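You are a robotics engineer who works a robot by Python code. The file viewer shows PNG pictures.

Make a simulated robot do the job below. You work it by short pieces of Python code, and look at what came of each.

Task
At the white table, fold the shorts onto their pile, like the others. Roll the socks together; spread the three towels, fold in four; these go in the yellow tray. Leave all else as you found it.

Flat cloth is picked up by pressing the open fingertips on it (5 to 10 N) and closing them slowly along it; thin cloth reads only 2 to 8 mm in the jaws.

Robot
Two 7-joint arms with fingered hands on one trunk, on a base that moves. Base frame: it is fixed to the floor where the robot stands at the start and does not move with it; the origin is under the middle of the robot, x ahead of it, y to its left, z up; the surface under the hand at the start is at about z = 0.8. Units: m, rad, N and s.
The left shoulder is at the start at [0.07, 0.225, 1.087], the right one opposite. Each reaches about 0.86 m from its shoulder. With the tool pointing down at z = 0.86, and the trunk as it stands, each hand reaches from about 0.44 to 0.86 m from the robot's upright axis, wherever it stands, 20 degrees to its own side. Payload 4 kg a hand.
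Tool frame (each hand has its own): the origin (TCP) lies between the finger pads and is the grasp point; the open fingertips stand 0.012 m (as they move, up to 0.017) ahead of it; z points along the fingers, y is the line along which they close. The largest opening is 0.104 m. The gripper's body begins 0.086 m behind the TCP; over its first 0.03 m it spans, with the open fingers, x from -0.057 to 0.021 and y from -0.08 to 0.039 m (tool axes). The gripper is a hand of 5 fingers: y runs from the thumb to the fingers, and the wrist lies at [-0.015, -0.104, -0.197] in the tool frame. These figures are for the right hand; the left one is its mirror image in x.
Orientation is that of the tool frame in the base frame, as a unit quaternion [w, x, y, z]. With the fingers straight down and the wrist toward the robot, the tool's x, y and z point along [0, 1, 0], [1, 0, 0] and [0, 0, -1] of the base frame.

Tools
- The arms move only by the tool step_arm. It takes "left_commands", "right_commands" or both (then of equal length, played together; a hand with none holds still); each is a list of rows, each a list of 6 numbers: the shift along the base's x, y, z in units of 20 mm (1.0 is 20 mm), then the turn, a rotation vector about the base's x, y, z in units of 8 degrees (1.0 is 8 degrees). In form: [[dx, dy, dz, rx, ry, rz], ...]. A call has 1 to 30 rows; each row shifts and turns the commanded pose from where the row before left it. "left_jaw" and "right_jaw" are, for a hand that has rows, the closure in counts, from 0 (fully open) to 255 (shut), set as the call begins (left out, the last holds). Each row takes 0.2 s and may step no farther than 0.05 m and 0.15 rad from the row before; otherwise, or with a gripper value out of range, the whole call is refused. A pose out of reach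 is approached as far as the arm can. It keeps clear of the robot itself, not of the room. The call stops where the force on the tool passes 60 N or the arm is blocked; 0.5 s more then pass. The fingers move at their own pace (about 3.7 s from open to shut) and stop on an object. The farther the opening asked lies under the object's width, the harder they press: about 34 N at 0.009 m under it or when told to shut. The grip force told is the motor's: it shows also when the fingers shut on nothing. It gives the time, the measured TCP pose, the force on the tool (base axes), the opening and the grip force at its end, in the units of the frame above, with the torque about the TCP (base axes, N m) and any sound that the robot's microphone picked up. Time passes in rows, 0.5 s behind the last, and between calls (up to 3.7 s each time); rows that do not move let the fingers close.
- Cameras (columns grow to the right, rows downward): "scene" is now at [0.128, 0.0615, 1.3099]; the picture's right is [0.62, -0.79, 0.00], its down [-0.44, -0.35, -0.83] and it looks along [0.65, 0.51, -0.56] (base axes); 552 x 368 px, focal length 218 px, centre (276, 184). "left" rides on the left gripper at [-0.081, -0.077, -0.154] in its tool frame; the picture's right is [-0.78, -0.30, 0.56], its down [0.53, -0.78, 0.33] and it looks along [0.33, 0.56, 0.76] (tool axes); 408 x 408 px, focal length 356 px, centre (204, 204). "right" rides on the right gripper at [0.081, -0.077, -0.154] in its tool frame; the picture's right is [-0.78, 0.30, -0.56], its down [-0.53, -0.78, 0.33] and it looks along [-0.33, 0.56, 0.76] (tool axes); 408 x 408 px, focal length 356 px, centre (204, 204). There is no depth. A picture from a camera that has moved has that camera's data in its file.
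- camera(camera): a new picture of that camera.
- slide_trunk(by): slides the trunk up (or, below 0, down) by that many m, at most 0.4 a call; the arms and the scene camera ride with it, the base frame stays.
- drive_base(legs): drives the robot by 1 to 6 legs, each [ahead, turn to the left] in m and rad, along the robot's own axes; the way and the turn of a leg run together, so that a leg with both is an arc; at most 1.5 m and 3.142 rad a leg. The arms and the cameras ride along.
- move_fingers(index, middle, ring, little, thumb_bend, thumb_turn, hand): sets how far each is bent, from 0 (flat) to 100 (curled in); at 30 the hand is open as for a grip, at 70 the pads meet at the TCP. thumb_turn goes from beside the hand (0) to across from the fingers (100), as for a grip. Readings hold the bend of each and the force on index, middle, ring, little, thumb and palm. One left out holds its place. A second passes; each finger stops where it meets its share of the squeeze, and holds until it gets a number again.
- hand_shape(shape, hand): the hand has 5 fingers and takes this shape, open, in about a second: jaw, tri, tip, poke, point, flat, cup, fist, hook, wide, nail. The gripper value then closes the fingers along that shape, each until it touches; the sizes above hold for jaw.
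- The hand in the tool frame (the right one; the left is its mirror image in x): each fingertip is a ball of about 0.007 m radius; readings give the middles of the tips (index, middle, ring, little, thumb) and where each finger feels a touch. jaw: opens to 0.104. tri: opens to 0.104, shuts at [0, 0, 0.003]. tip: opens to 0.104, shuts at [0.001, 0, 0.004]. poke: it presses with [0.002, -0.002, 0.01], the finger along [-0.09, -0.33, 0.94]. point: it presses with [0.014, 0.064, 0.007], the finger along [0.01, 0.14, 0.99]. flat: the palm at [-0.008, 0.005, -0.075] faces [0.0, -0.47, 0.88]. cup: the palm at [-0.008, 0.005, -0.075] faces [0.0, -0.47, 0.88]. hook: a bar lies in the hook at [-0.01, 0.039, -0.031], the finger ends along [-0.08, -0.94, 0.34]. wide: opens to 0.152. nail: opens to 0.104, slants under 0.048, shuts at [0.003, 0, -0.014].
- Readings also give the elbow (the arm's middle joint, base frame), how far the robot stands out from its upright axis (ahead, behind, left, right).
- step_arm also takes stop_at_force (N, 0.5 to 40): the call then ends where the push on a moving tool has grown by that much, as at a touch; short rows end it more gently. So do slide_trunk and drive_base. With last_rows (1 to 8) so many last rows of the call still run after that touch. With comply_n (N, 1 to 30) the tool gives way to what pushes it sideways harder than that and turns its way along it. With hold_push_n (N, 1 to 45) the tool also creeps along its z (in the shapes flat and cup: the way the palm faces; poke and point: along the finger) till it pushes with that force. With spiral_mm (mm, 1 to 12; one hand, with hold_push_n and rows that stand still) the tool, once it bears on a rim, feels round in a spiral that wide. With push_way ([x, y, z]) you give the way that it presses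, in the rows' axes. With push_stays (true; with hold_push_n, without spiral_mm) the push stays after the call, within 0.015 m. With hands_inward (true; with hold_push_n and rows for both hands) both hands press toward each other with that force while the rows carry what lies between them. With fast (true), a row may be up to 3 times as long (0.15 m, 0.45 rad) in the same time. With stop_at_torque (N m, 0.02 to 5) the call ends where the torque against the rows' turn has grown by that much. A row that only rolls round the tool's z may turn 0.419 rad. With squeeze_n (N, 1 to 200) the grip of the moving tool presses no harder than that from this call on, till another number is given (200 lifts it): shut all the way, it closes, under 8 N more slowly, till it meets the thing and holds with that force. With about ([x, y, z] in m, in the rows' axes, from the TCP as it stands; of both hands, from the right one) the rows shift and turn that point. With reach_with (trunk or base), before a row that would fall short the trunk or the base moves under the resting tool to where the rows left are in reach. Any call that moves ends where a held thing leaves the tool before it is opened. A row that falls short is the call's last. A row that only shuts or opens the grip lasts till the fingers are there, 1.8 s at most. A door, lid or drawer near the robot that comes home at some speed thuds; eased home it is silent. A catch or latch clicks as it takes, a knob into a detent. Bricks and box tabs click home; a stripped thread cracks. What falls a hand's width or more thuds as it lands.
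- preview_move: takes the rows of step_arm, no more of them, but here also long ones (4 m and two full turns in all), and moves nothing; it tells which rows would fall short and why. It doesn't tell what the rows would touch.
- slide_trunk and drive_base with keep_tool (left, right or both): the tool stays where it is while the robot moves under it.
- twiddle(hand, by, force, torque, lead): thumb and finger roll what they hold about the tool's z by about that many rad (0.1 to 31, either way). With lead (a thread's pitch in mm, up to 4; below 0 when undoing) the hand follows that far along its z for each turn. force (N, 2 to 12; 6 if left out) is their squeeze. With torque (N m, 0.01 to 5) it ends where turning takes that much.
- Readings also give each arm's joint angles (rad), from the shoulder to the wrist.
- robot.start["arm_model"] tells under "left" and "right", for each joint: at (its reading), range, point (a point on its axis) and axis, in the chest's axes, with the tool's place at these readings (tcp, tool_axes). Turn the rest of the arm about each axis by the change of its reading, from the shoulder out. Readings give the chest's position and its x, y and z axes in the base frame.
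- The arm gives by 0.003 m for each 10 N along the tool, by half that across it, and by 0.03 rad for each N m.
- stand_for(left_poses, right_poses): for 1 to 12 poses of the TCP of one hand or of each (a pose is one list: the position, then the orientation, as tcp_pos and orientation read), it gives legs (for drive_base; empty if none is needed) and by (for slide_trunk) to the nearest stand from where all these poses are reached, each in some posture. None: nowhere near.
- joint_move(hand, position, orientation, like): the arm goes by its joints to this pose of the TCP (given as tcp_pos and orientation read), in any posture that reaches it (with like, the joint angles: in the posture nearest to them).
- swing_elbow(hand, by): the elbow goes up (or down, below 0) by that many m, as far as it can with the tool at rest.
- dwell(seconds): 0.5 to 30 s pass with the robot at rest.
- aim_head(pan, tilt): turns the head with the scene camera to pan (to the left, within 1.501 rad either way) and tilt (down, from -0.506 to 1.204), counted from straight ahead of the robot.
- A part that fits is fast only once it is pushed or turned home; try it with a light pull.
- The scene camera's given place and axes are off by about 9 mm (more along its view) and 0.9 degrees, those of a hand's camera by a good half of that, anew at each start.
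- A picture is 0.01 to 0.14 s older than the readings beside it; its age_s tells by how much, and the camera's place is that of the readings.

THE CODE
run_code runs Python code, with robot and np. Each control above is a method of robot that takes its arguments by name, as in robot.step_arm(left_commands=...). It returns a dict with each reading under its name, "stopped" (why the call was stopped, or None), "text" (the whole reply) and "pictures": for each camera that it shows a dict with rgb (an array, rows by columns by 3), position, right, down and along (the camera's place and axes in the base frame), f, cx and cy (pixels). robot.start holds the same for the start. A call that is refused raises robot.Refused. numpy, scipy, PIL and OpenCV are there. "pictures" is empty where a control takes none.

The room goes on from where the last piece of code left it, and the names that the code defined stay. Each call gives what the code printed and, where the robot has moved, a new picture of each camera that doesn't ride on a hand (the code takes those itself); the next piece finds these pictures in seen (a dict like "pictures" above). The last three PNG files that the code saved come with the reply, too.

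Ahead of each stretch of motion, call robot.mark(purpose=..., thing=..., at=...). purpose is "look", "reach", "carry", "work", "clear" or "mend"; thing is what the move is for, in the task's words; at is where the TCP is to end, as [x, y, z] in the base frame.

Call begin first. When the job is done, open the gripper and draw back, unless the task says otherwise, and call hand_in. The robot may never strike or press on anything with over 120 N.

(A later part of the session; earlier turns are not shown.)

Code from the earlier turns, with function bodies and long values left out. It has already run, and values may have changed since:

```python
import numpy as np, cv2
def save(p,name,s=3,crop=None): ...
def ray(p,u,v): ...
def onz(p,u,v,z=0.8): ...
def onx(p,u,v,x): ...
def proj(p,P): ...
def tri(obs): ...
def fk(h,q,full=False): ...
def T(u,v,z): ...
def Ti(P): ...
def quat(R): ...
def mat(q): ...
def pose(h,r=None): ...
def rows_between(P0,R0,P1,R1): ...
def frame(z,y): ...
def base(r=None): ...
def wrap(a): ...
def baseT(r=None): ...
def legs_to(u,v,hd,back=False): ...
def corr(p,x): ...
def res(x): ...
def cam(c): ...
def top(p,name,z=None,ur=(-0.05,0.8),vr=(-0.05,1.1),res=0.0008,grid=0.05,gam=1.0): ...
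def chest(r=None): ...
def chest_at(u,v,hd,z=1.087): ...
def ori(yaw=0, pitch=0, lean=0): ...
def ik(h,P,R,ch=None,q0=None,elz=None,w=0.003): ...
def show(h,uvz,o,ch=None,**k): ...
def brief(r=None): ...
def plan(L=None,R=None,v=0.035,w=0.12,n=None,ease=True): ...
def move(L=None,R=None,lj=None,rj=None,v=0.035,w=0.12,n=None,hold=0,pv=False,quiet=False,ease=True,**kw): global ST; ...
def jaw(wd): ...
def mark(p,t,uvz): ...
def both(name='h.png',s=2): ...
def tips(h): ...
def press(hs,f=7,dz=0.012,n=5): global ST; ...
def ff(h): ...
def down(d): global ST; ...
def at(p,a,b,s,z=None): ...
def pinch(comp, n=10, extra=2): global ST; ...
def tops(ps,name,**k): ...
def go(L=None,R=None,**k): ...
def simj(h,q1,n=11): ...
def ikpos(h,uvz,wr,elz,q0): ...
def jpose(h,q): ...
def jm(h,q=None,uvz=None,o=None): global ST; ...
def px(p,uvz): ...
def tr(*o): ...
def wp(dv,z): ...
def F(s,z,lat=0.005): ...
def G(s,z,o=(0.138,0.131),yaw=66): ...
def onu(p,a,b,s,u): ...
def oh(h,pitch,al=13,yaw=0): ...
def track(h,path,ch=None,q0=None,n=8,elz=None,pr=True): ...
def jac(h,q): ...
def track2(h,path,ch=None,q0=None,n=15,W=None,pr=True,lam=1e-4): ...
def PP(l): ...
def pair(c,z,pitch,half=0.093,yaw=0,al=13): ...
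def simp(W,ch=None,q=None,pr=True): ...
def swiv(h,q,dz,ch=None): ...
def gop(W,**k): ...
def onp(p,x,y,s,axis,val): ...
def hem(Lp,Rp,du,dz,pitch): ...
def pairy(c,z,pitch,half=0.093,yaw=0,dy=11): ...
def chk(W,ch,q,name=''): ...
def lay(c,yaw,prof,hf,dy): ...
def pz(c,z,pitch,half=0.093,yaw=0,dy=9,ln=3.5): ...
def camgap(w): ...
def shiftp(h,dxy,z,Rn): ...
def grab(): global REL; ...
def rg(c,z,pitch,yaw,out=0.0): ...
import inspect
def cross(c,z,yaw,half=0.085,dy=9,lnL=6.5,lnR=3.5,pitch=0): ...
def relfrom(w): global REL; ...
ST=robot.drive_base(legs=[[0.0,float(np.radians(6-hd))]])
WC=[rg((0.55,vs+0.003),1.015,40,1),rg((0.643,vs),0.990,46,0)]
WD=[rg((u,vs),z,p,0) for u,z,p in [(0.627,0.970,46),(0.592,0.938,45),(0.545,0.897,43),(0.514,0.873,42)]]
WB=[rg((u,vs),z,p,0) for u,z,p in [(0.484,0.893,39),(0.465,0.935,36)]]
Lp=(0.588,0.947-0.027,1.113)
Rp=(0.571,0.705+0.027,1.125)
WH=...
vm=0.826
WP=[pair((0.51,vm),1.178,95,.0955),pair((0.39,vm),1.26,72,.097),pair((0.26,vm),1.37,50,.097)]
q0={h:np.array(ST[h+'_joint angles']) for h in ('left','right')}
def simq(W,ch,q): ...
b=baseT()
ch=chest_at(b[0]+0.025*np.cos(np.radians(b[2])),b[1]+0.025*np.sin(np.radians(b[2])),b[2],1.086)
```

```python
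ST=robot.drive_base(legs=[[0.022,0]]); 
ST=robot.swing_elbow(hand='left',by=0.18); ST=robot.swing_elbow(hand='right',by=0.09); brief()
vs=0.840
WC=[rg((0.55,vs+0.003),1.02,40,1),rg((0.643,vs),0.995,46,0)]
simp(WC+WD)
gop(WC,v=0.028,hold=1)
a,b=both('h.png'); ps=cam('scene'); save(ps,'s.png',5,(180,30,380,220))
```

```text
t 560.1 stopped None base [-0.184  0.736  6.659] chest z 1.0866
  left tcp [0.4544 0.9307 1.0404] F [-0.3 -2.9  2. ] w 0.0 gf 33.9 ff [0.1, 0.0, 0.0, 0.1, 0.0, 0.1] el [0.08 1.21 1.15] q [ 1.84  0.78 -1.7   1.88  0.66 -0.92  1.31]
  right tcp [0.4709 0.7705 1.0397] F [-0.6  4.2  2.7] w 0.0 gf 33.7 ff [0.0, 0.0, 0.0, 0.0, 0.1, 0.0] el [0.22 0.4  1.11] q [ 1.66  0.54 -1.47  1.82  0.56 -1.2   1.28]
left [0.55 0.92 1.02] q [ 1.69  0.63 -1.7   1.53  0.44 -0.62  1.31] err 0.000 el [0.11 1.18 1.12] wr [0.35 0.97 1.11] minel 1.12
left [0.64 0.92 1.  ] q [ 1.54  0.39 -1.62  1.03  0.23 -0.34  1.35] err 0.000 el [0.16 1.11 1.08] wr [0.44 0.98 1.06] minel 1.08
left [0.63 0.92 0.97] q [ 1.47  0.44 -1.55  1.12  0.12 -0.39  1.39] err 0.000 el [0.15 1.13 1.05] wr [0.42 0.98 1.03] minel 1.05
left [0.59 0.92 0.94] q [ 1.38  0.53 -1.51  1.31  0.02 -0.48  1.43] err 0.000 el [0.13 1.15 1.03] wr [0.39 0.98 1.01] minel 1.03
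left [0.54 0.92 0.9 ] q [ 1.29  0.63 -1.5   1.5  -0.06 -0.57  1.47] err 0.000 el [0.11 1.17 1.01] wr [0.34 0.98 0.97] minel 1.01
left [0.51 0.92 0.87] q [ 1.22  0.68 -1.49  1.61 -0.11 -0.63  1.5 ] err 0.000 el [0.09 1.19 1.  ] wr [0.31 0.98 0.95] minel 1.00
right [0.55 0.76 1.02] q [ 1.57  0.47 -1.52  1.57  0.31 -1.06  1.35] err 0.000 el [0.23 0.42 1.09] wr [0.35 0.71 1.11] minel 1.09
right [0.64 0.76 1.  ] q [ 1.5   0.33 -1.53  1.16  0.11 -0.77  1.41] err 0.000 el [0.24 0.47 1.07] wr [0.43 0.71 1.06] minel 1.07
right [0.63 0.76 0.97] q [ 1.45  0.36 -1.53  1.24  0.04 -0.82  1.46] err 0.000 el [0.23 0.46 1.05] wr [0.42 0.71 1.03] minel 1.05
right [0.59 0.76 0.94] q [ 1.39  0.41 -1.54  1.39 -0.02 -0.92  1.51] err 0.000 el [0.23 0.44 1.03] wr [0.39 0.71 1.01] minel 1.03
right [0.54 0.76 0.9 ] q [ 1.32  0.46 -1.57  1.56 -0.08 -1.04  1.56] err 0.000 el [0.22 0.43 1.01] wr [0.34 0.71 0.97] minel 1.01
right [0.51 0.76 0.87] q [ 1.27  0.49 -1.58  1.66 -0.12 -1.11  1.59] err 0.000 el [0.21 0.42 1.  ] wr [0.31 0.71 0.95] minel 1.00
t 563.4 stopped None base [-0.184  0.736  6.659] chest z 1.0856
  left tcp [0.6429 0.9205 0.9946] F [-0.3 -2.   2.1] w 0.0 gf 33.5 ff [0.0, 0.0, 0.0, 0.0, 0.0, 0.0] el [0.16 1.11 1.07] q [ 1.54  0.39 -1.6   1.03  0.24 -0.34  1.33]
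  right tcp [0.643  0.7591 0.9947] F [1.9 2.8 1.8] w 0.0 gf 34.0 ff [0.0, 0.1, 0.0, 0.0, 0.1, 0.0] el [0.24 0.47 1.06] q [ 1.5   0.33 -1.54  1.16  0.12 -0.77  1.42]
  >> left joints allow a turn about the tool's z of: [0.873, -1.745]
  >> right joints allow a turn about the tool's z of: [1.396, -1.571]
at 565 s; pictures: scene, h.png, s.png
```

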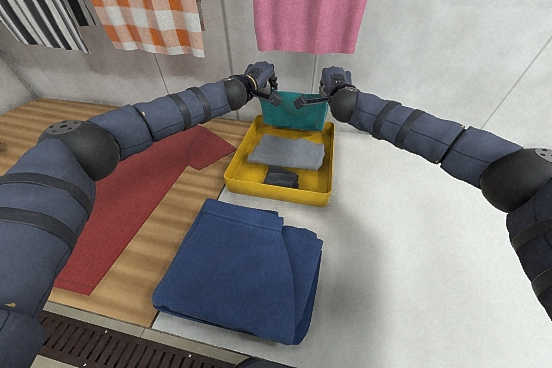

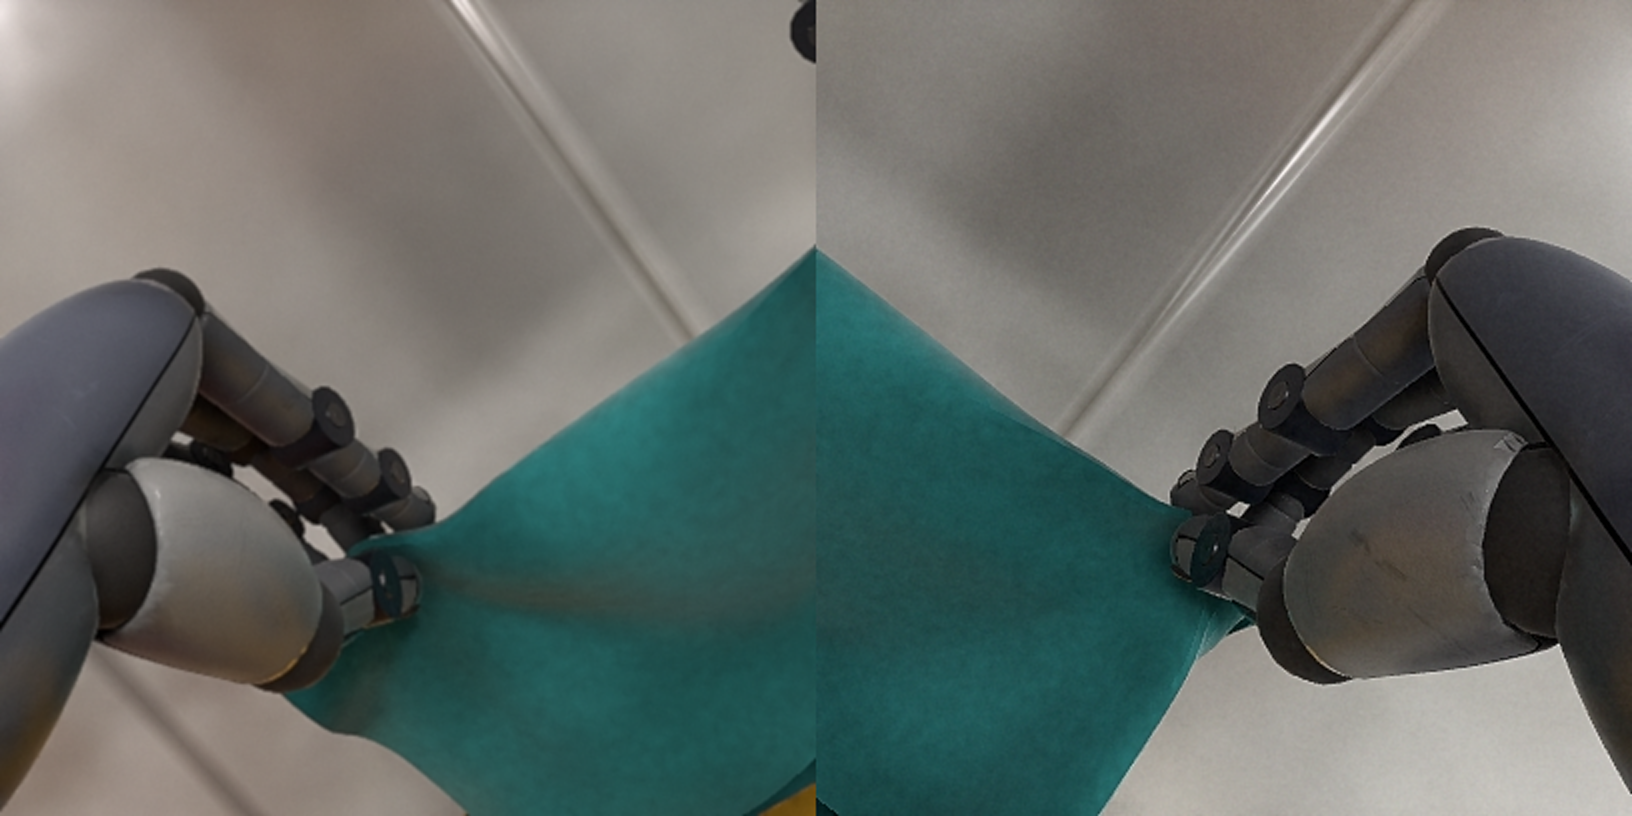

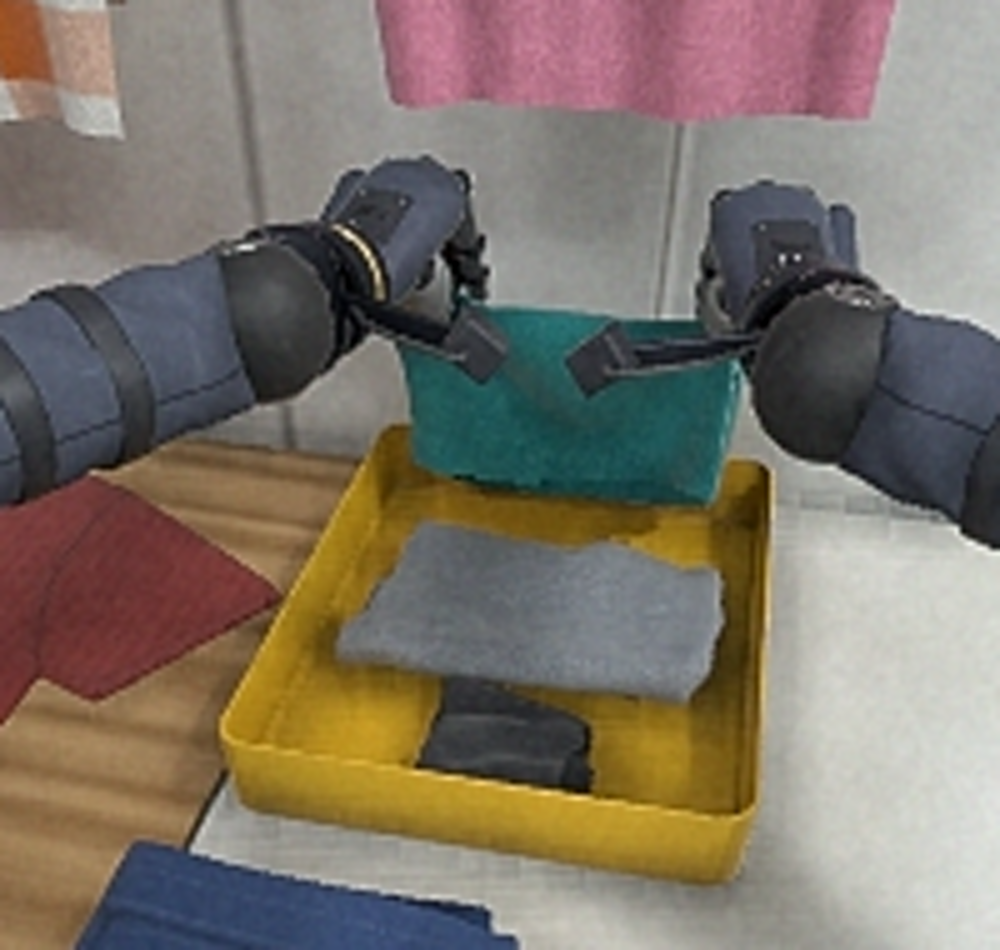

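```python
WD=[rg((u,vs),z,p,0) for u,z,p in [(0.610,0.977,46),(0.574,0.940,45),(0.534,0.899,43),(0.508,0.873,42)]]
mark('carry','teal towel',(0.508,vs,0.873))
gop(WD,v=0.02)
a,b=both('h.png'); ps=cam('scene'); save(ps,'s.png',5,(180,50,380,240))
```

```text
t 568.4 stopped None base [-0.184  0.736  6.659] chest z 1.0858
  left tcp [0.5087 0.921  0.8743] F [-0.5 -2.9  1.7] w 0.0 gf 34.0 ff [0.0, 0.0, 0.0, 0.1, 0.0, 0.0] el [0.09 1.19 1.  ] q [ 1.23  0.69 -1.5   1.64 -0.12 -0.65  1.51]
  right tcp [0.5081 0.7587 0.8739] F [1.  4.3 2.6] w 0.0 gf 34.2 ff [0.1, 0.0, 0.0, 0.0, 0.1, 0.1] el [0.21 0.41 0.99] q [ 1.26  0.49 -1.58  1.68 -0.13 -1.13  1.59]
  >> left joints allow a turn about the tool's z of: [5.585, -3.316]
  >> right joints allow a turn about the tool's z of: [2.618, -6.109]
at 569 s; pictures: scene, h.png, s.png
```

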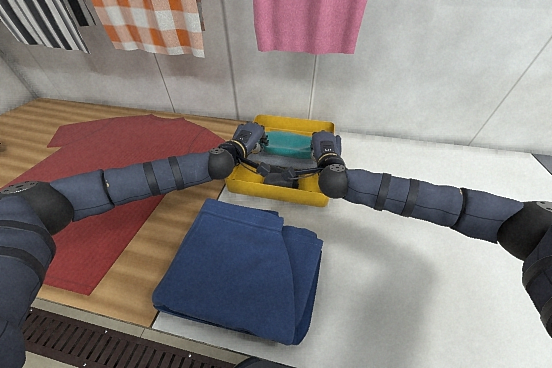

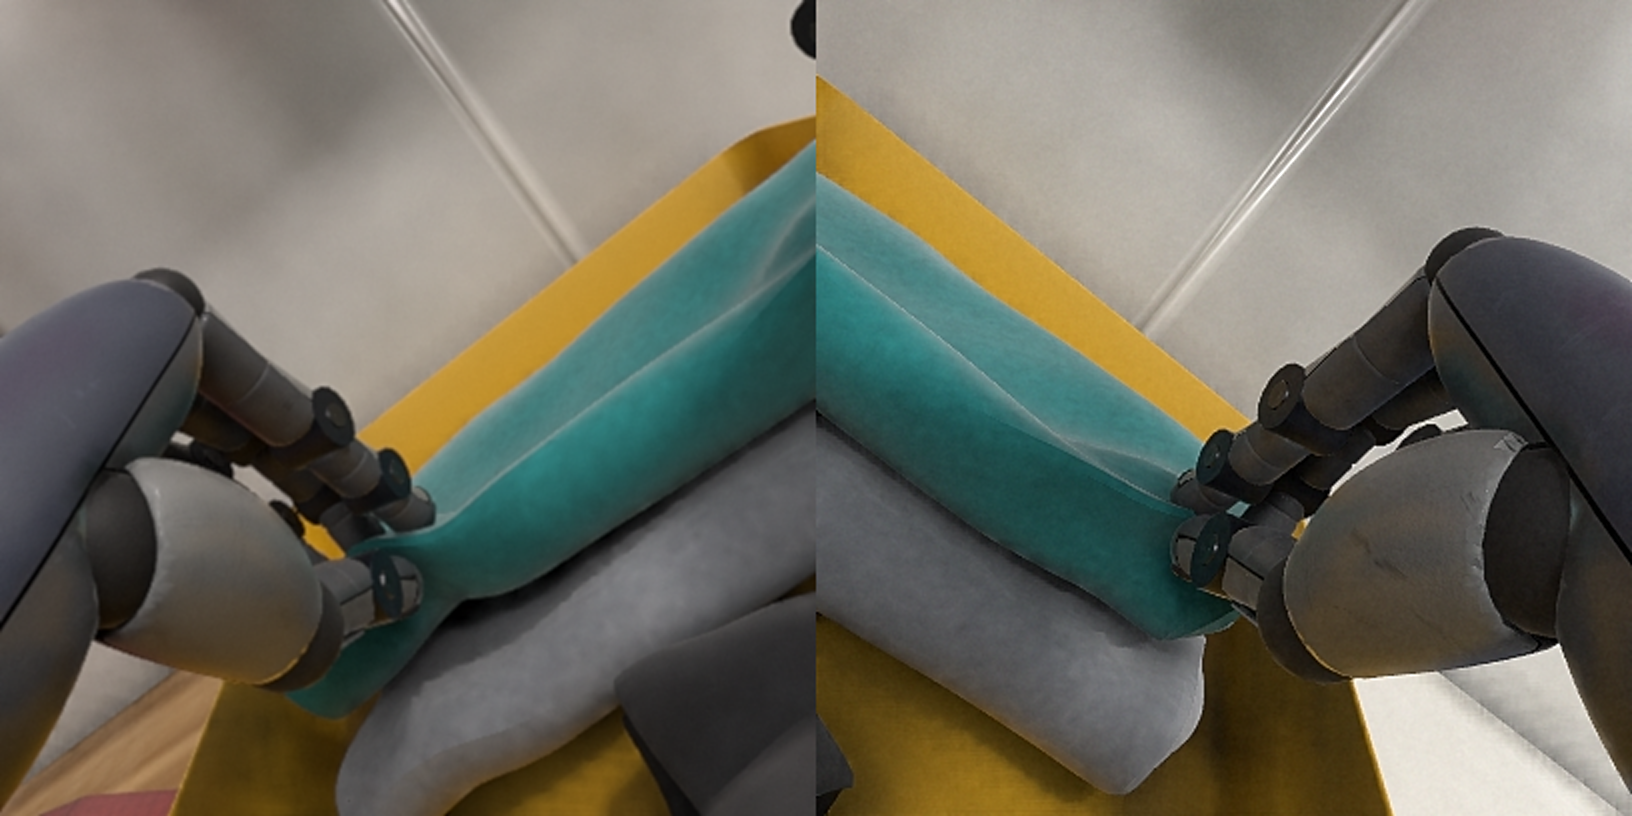

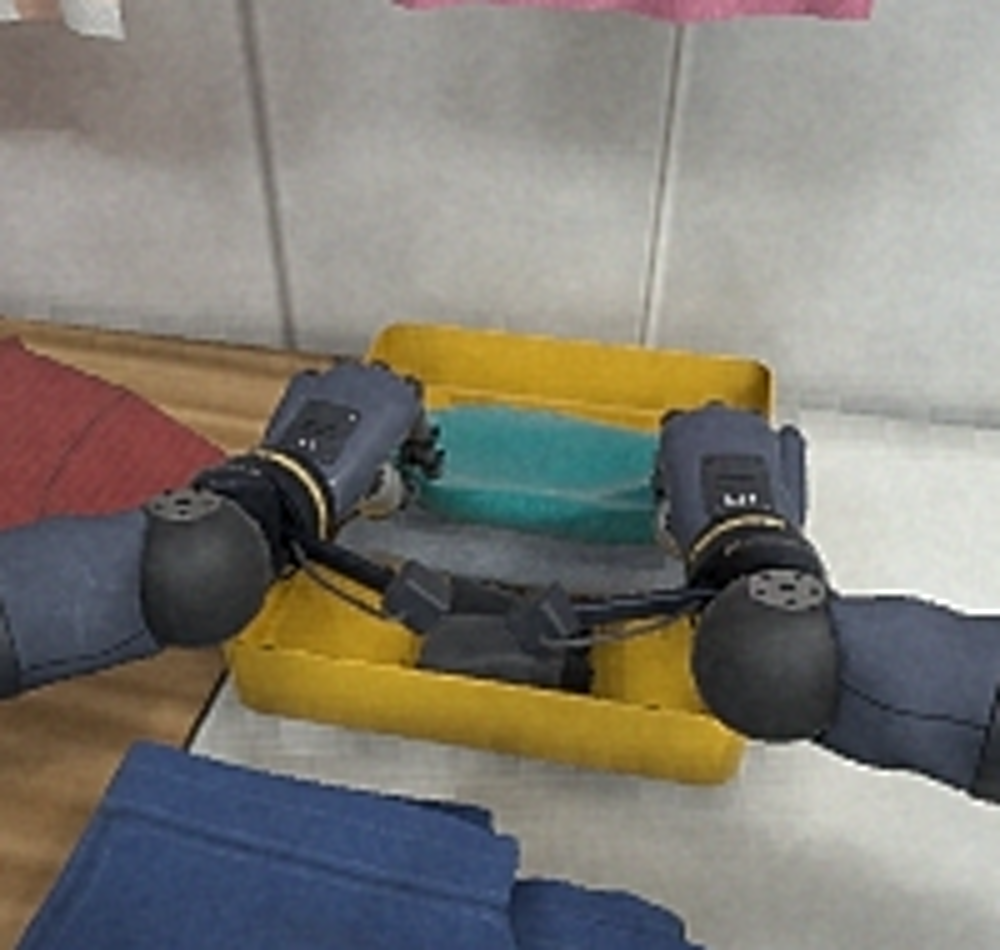

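```python
mark('clear','teal towel',(0.45,0.835,0.98))
gop([rg((0.501,vs),0.874,42,0)],lj=jaw(0.028),rj=jaw(0.028),n=4,quiet=True)
gop([rg((0.472,vs),0.890,40,0),rg((0.455,vs-0.002),0.93,40,0,0.004),pair((0.45,0.832),0.98,48,0.092,0,9)])
a,b=both('h.png'); ps=cam('scene'); save(ps,'s.png',5,(180,0,380,220))
tops([ps,a,b],'t.png',z=0.86,ur=(0.3,0.78),vr=(0.65,1.05),res=0.0008)
```

```text
t 571.9 stopped None base [-0.184  0.736  6.659] chest z 1.0865
  left tcp [0.4492 0.9244 0.9809] F [-1.  -1.5  1.2] w 0.0304 gf 0.1 ff [0.0, 0.0, 0.1, 0.0, 0.0, 0.1] el [0.06 1.22 1.02] q [ 1.3   0.84 -1.42  2.   -0.06 -0.9   1.58]
  right tcp [0.4501 0.7399 0.9809] F [-0.8  1.   3.3] w 0.0298 gf 0.0 ff [0.1, 0.0, 0.0, 0.1, 0.0, 0.0] el [0.21 0.38 1.02] q [ 1.35  0.59 -1.5   2.02 -0.09 -1.41  1.64]
  >> left joints allow a turn about the tool's z of: [5.76, -2.094]
  >> right joints allow a turn about the tool's z of: [1.396, -1.745]
at 572 s; pictures: scene, h.png, s.png, t.png
```

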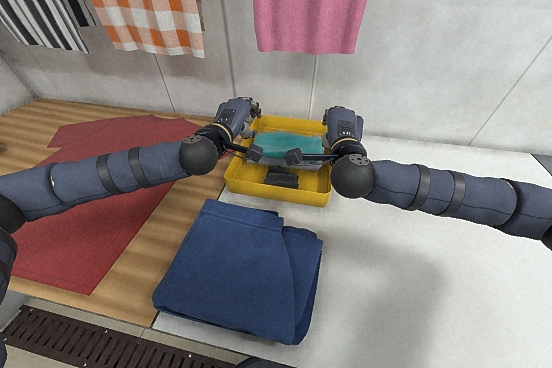

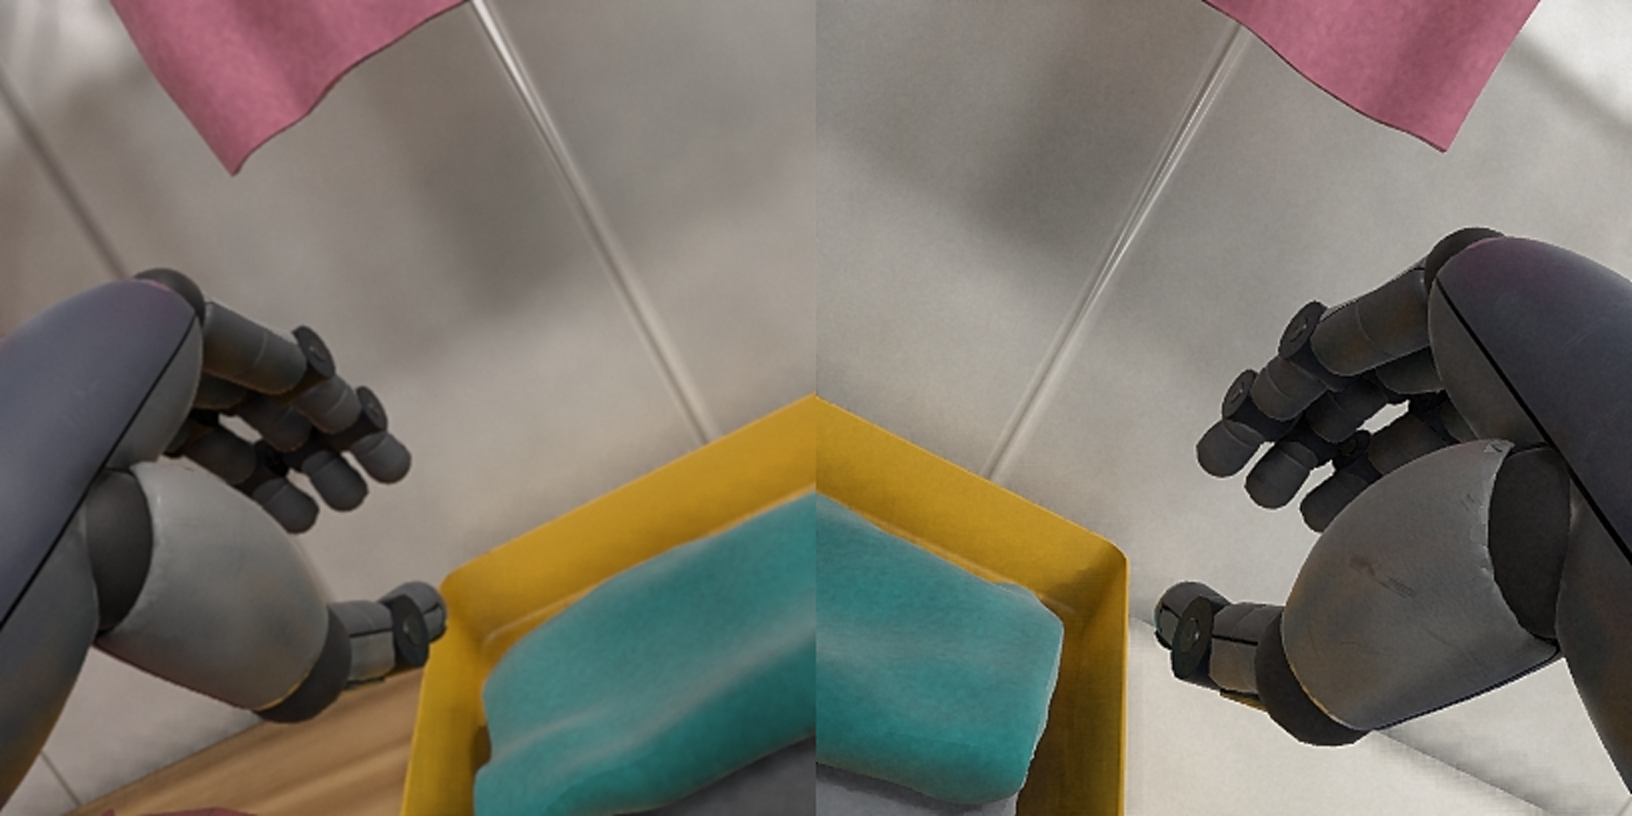

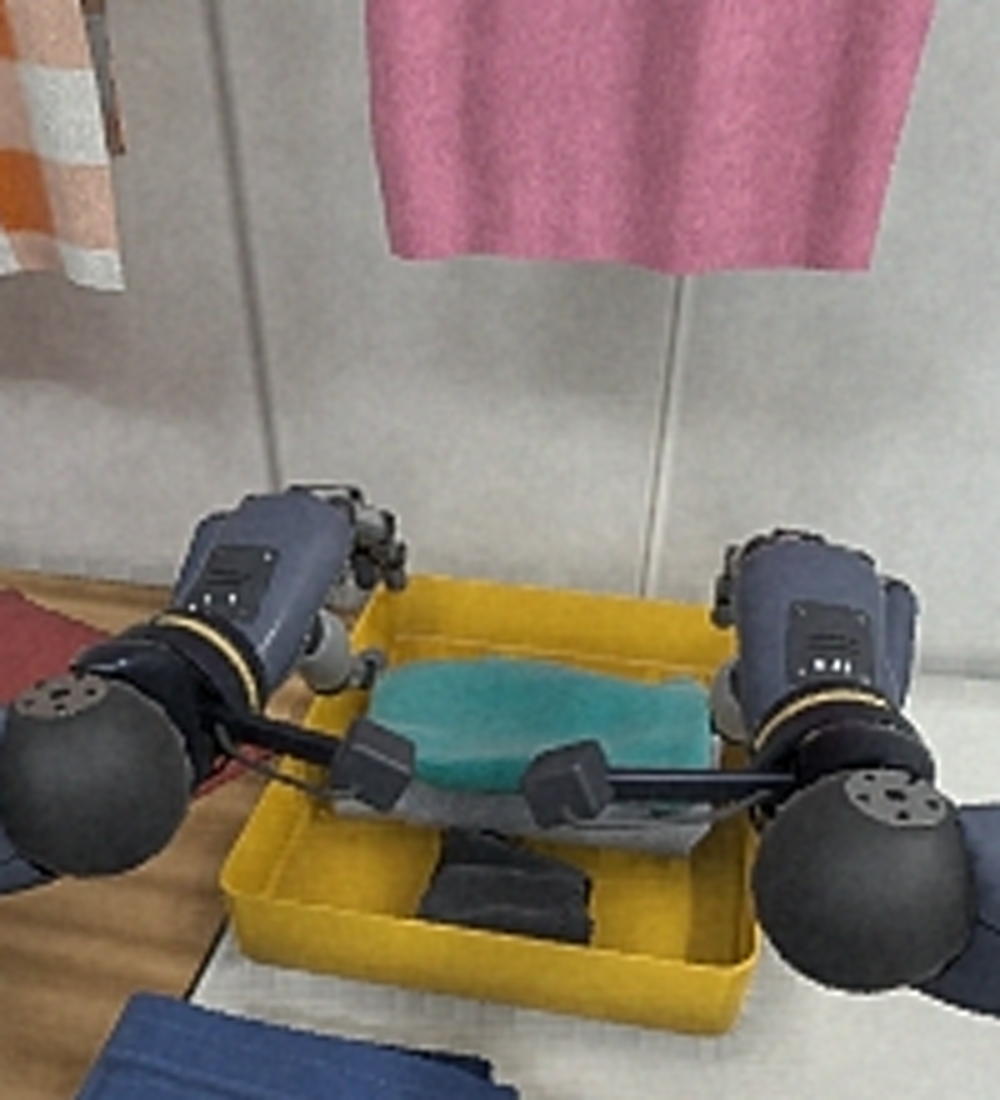

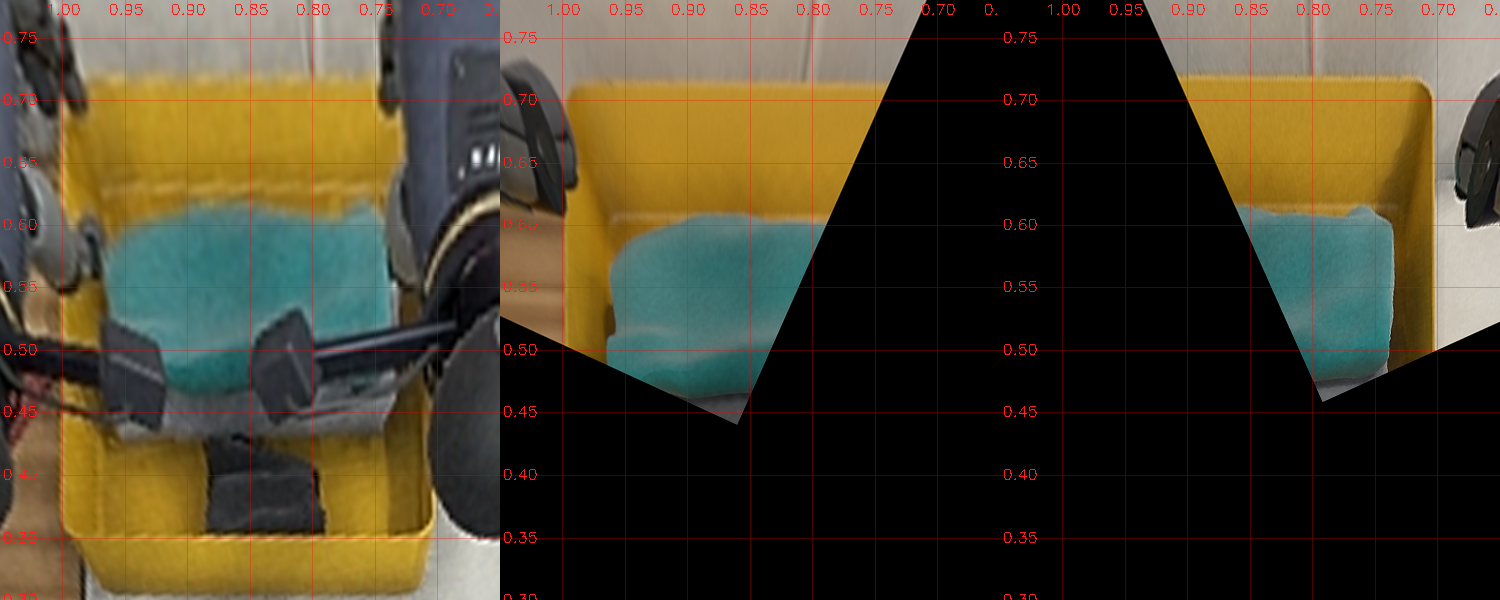

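```python
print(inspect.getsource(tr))
print(tr((a,234/2,176/2),(ps,393/5+180,258/5)))
print(tr((b,(1446-816)/2,151/2),(ps,868/5+180,270/5)))
save(a,'a.png',6,(40,0,260,110)); save(b,'b.png',6,(180,0,400,110))
```

```text
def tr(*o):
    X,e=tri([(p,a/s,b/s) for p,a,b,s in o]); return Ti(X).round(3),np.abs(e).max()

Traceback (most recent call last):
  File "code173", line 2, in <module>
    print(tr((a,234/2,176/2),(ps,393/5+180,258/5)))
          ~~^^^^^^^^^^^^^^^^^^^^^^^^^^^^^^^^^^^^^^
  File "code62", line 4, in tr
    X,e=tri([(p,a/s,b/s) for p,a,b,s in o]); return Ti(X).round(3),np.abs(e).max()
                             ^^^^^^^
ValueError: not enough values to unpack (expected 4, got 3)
at 572 s; pictures: none, as the robot has not moved
```

```python
print(tr((a,234/2,176/2,1),(ps,393/5+180,258/5,1)))
print(tr((b,(1446-816)/2,151/2,1),(ps,868/5+180,270/5,1)))
save(a,'a.png',6,(40,0,260,110)); save(b,'b.png',6,(180,0,400,110))
```

```text
(array([0.583, 0.945, 1.114]), np.float64(0.9))
(array([0.578, 0.705, 1.124]), np.float64(0.8))
at 572 s; pictures: a.png, b.png
```

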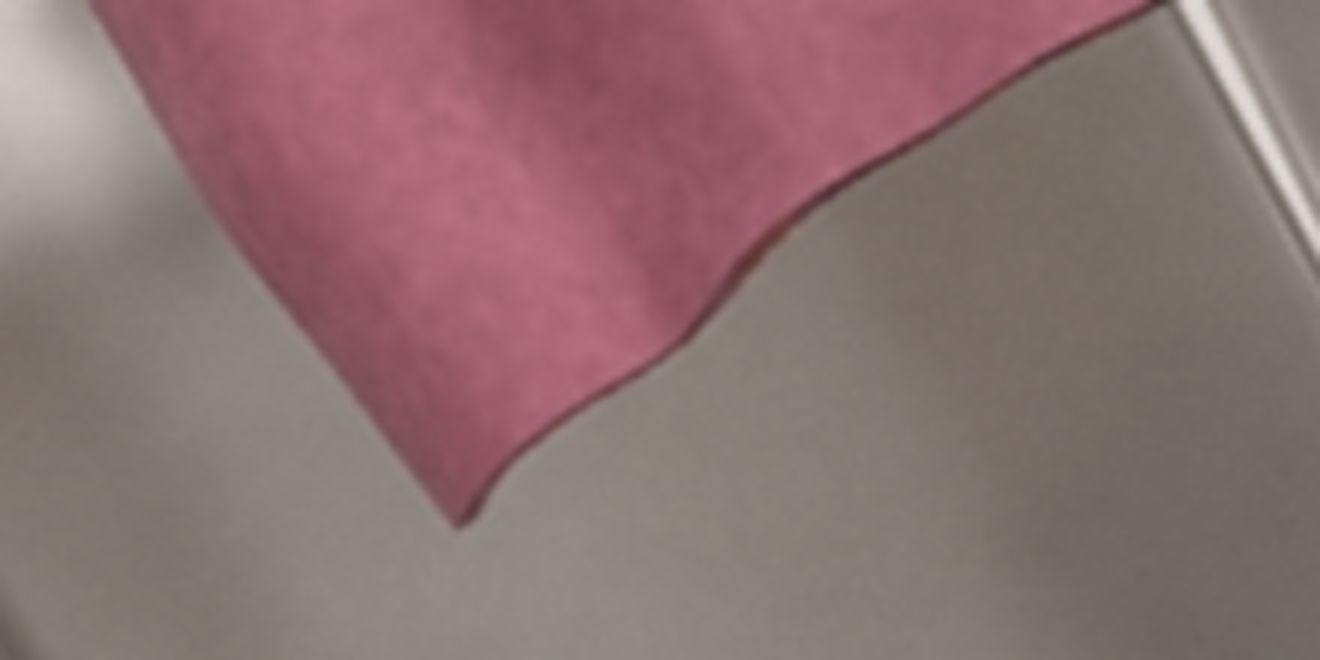

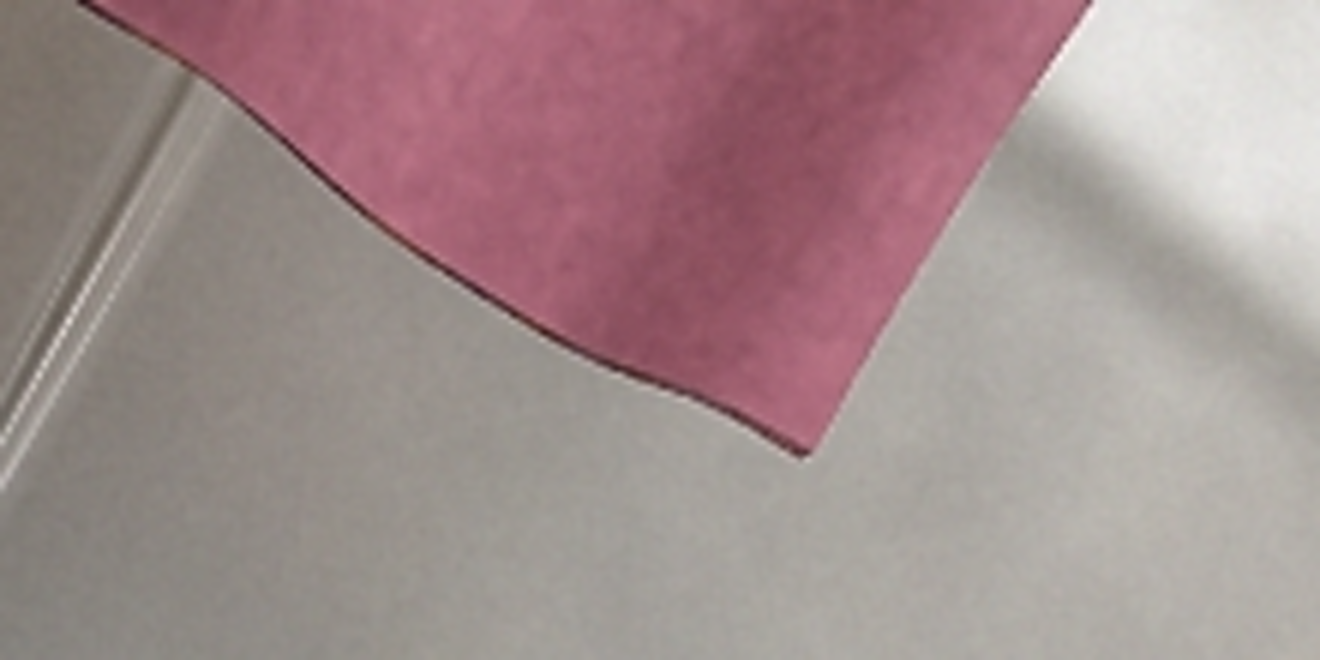

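```python
Lp=(0.581,0.919,1.115); Rp=(0.576,0.731,1.123)
WH=[hem(Lp,Rp,-0.105,-0.085,66),hem(Lp,Rp,-0.05,-0.028,94),hem(Lp,Rp,0.005,0.016,108),hem(Lp,Rp,0.003,0.062,108)]
simp(WH); print([round(camgap(w),3) for w in WH])
mark('reach','pink towel',(0.58,0.825,1.145))
gop(WH,lj=jaw(0.095),rj=jaw(0.095),v=0.028)
a,b=both('h.png'); ps=cam('scene'); save(ps,'s.png',5,(200,0,420,140))
print(tips('left')); print(tips('right'))
```

```text
left [0.48 0.92 1.03] q [ 1.17  0.8  -1.3   1.89 -0.54 -0.75  1.82] err 0.000 el [0.06 1.21 1.  ] wr [0.26 0.98 1.01] minel 1.00
left [0.53 0.92 1.09] q [ 1.1   0.57 -1.2   1.46 -1.49 -0.77  2.46] err 0.000 el [0.1  1.16 0.96] wr [0.35 0.98 0.97] minel 0.96
left [0.59 0.92 1.13] q [ 1.26  0.34 -1.3   0.93 -1.82 -1.    2.87] err 0.000 el [0.15 1.09 0.99] wr [0.44 0.98 0.97] minel 0.96
left [0.58 0.92 1.18] q [ 1.31  0.37 -1.26  1.   -1.77 -0.91  2.82] err 0.000 el [0.15 1.1  1.01] wr [0.44 0.98 1.02] minel 0.96
right [0.47 0.73 1.04] q [ 1.35  0.65 -1.53  1.99 -0.45 -1.27  1.76] err 0.000 el [0.2  0.37 1.03] wr [0.26 0.67 1.02] minel 1.03
right [0.53 0.73 1.1 ] q [ 1.34  0.56 -1.59  1.61 -1.06 -1.21  2.09] err 0.000 el [0.21 0.4  1.02] wr [0.34 0.67 0.98] minel 1.02
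right [0.58 0.73 1.14] q [ 1.4   0.4  -1.62  1.17 -1.32 -1.22  2.4 ] err 0.000 el [0.23 0.45 1.03] wr [0.43 0.67 0.98] minel 1.02
right [0.58 0.73 1.18] q [ 1.47  0.43 -1.59  1.23 -1.27 -1.15  2.35] err 0.000 el [0.23 0.44 1.06] wr [0.43 0.67 1.03] minel 1.02
[np.float64(0.1), np.float64(0.1), np.float64(0.1), np.float64(0.1)]
t 574.8 stopped None base [-0.184  0.736  6.659] chest z 1.0853
  left tcp [0.5844 0.9191 1.1761] F [-1.9 -0.8  2.2] w 0.0952 gf 0.1 ff [0.0, 0.0, 0.0, 0.0, 0.1, 0.0] el [0.15 1.1  1.  ] q [ 1.3   0.36 -1.23  1.   -1.79 -0.89  2.82]
  right tcp [0.5787 0.7313 1.185 ] F [1.3 3.9 2.2] w 0.0949 gf 0.1 ff [0.0, 0.0, 0.0, 0.0, 0.1, 0.0] el [0.23 0.43 1.05] q [ 1.46  0.43 -1.56  1.24 -1.28 -1.13  2.34]
  >> left joints allow a turn about the tool's z of: [2.793, -3.84]
  >> right joints allow a turn about the tool's z of: [2.793, -2.269]
[[0.57034552 0.91197823 1.22964821]
 [0.57312478 0.92881134 1.22969605]
 [0.57305801 0.94664266 1.23030403]
 [0.56136219 0.96461525 1.22593557]
 [0.60485296 0.91780586 1.12341053]]
[[0.56365821 0.73837219 1.23843934]
 [0.56823023 0.72170131 1.23817798]
 [0.56856237 0.70446768 1.24012269]
 [0.5573457  0.68753492 1.23182462]
 [0.59804101 0.73137787 1.13459984]]
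at 576 s; pictures: scene, h.png, s.png
```

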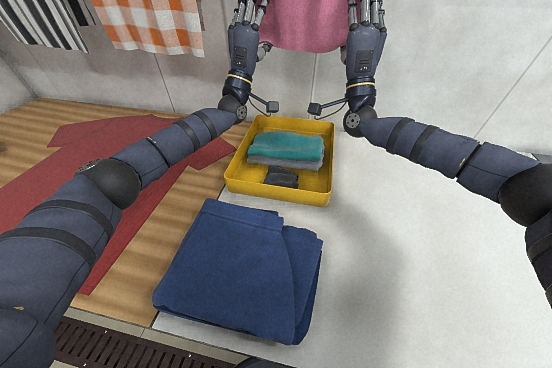

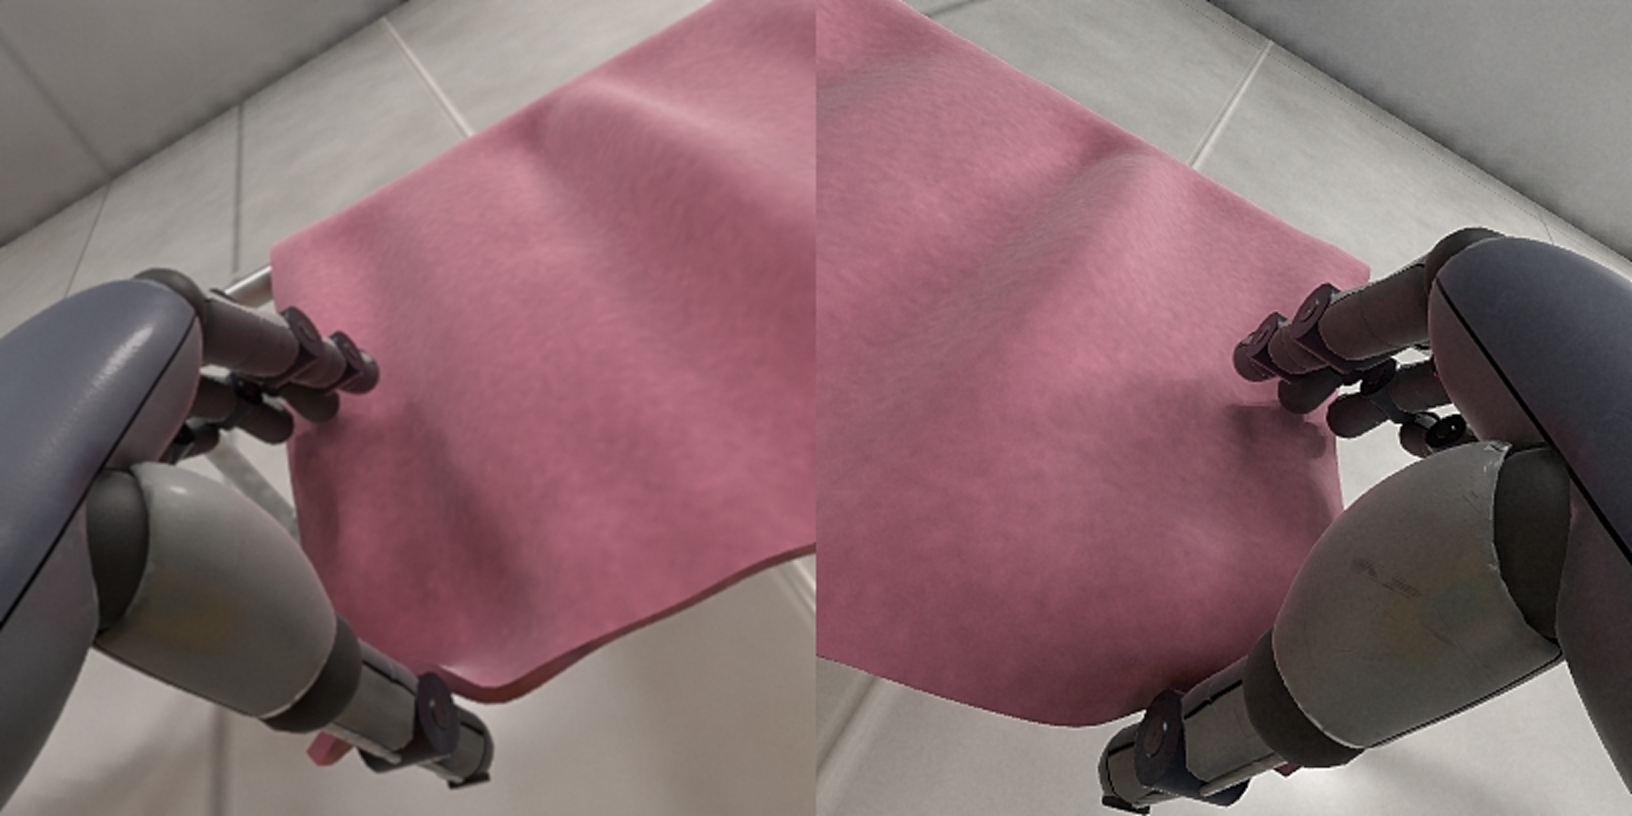

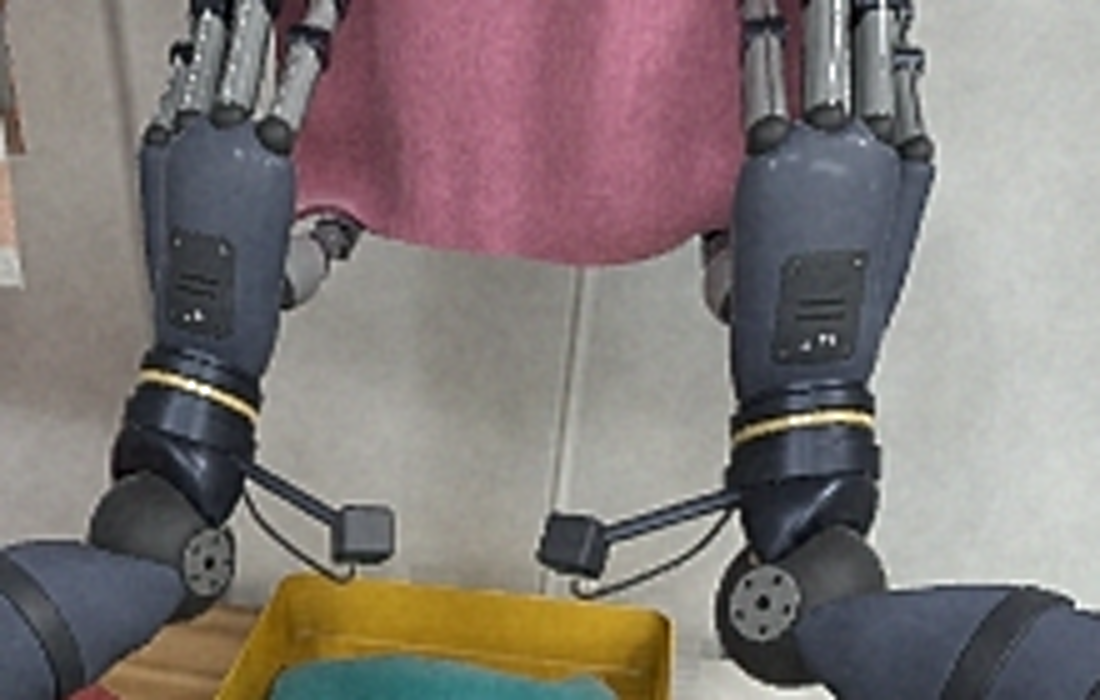

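```python
gop([hem(Lp,Rp,0.004,0.025,108)],lj=255,rj=255,n=14,ease=False,hold=3)
a,b=both('h.png'); ps=cam('scene'); save(ps,'s.png',4,(200,0,420,220))
```

```text
t 580.1 stopped None base [-0.184  0.736  6.659] chest z 1.0845
  left tcp [0.5839 0.9189 1.1402] F [-1.9  0.4  3.4] w 0.0 gf 30.0 ff [0.0, 0.0, 0.0, 0.0, 0.0, 0.0] el [0.15 1.09 0.99] q [ 1.26  0.35 -1.26  0.96 -1.83 -0.97  2.85]
  right tcp [0.58   0.7322 1.1483] F [1.8 4.8 3.4] w 0.0 gf 33.2 ff [0.0, 0.0, 0.1, 0.1, 0.0, 0.0] el [0.23 0.44 1.03] q [ 1.41  0.41 -1.6   1.2  -1.31 -1.2   2.38]
  >> left joints allow a turn about the tool's z of: [2.967, -4.014]
  >> right joints allow a turn about the tool's z of: [2.793, -2.269]
at 581 s; pictures: scene, h.png, s.png
```

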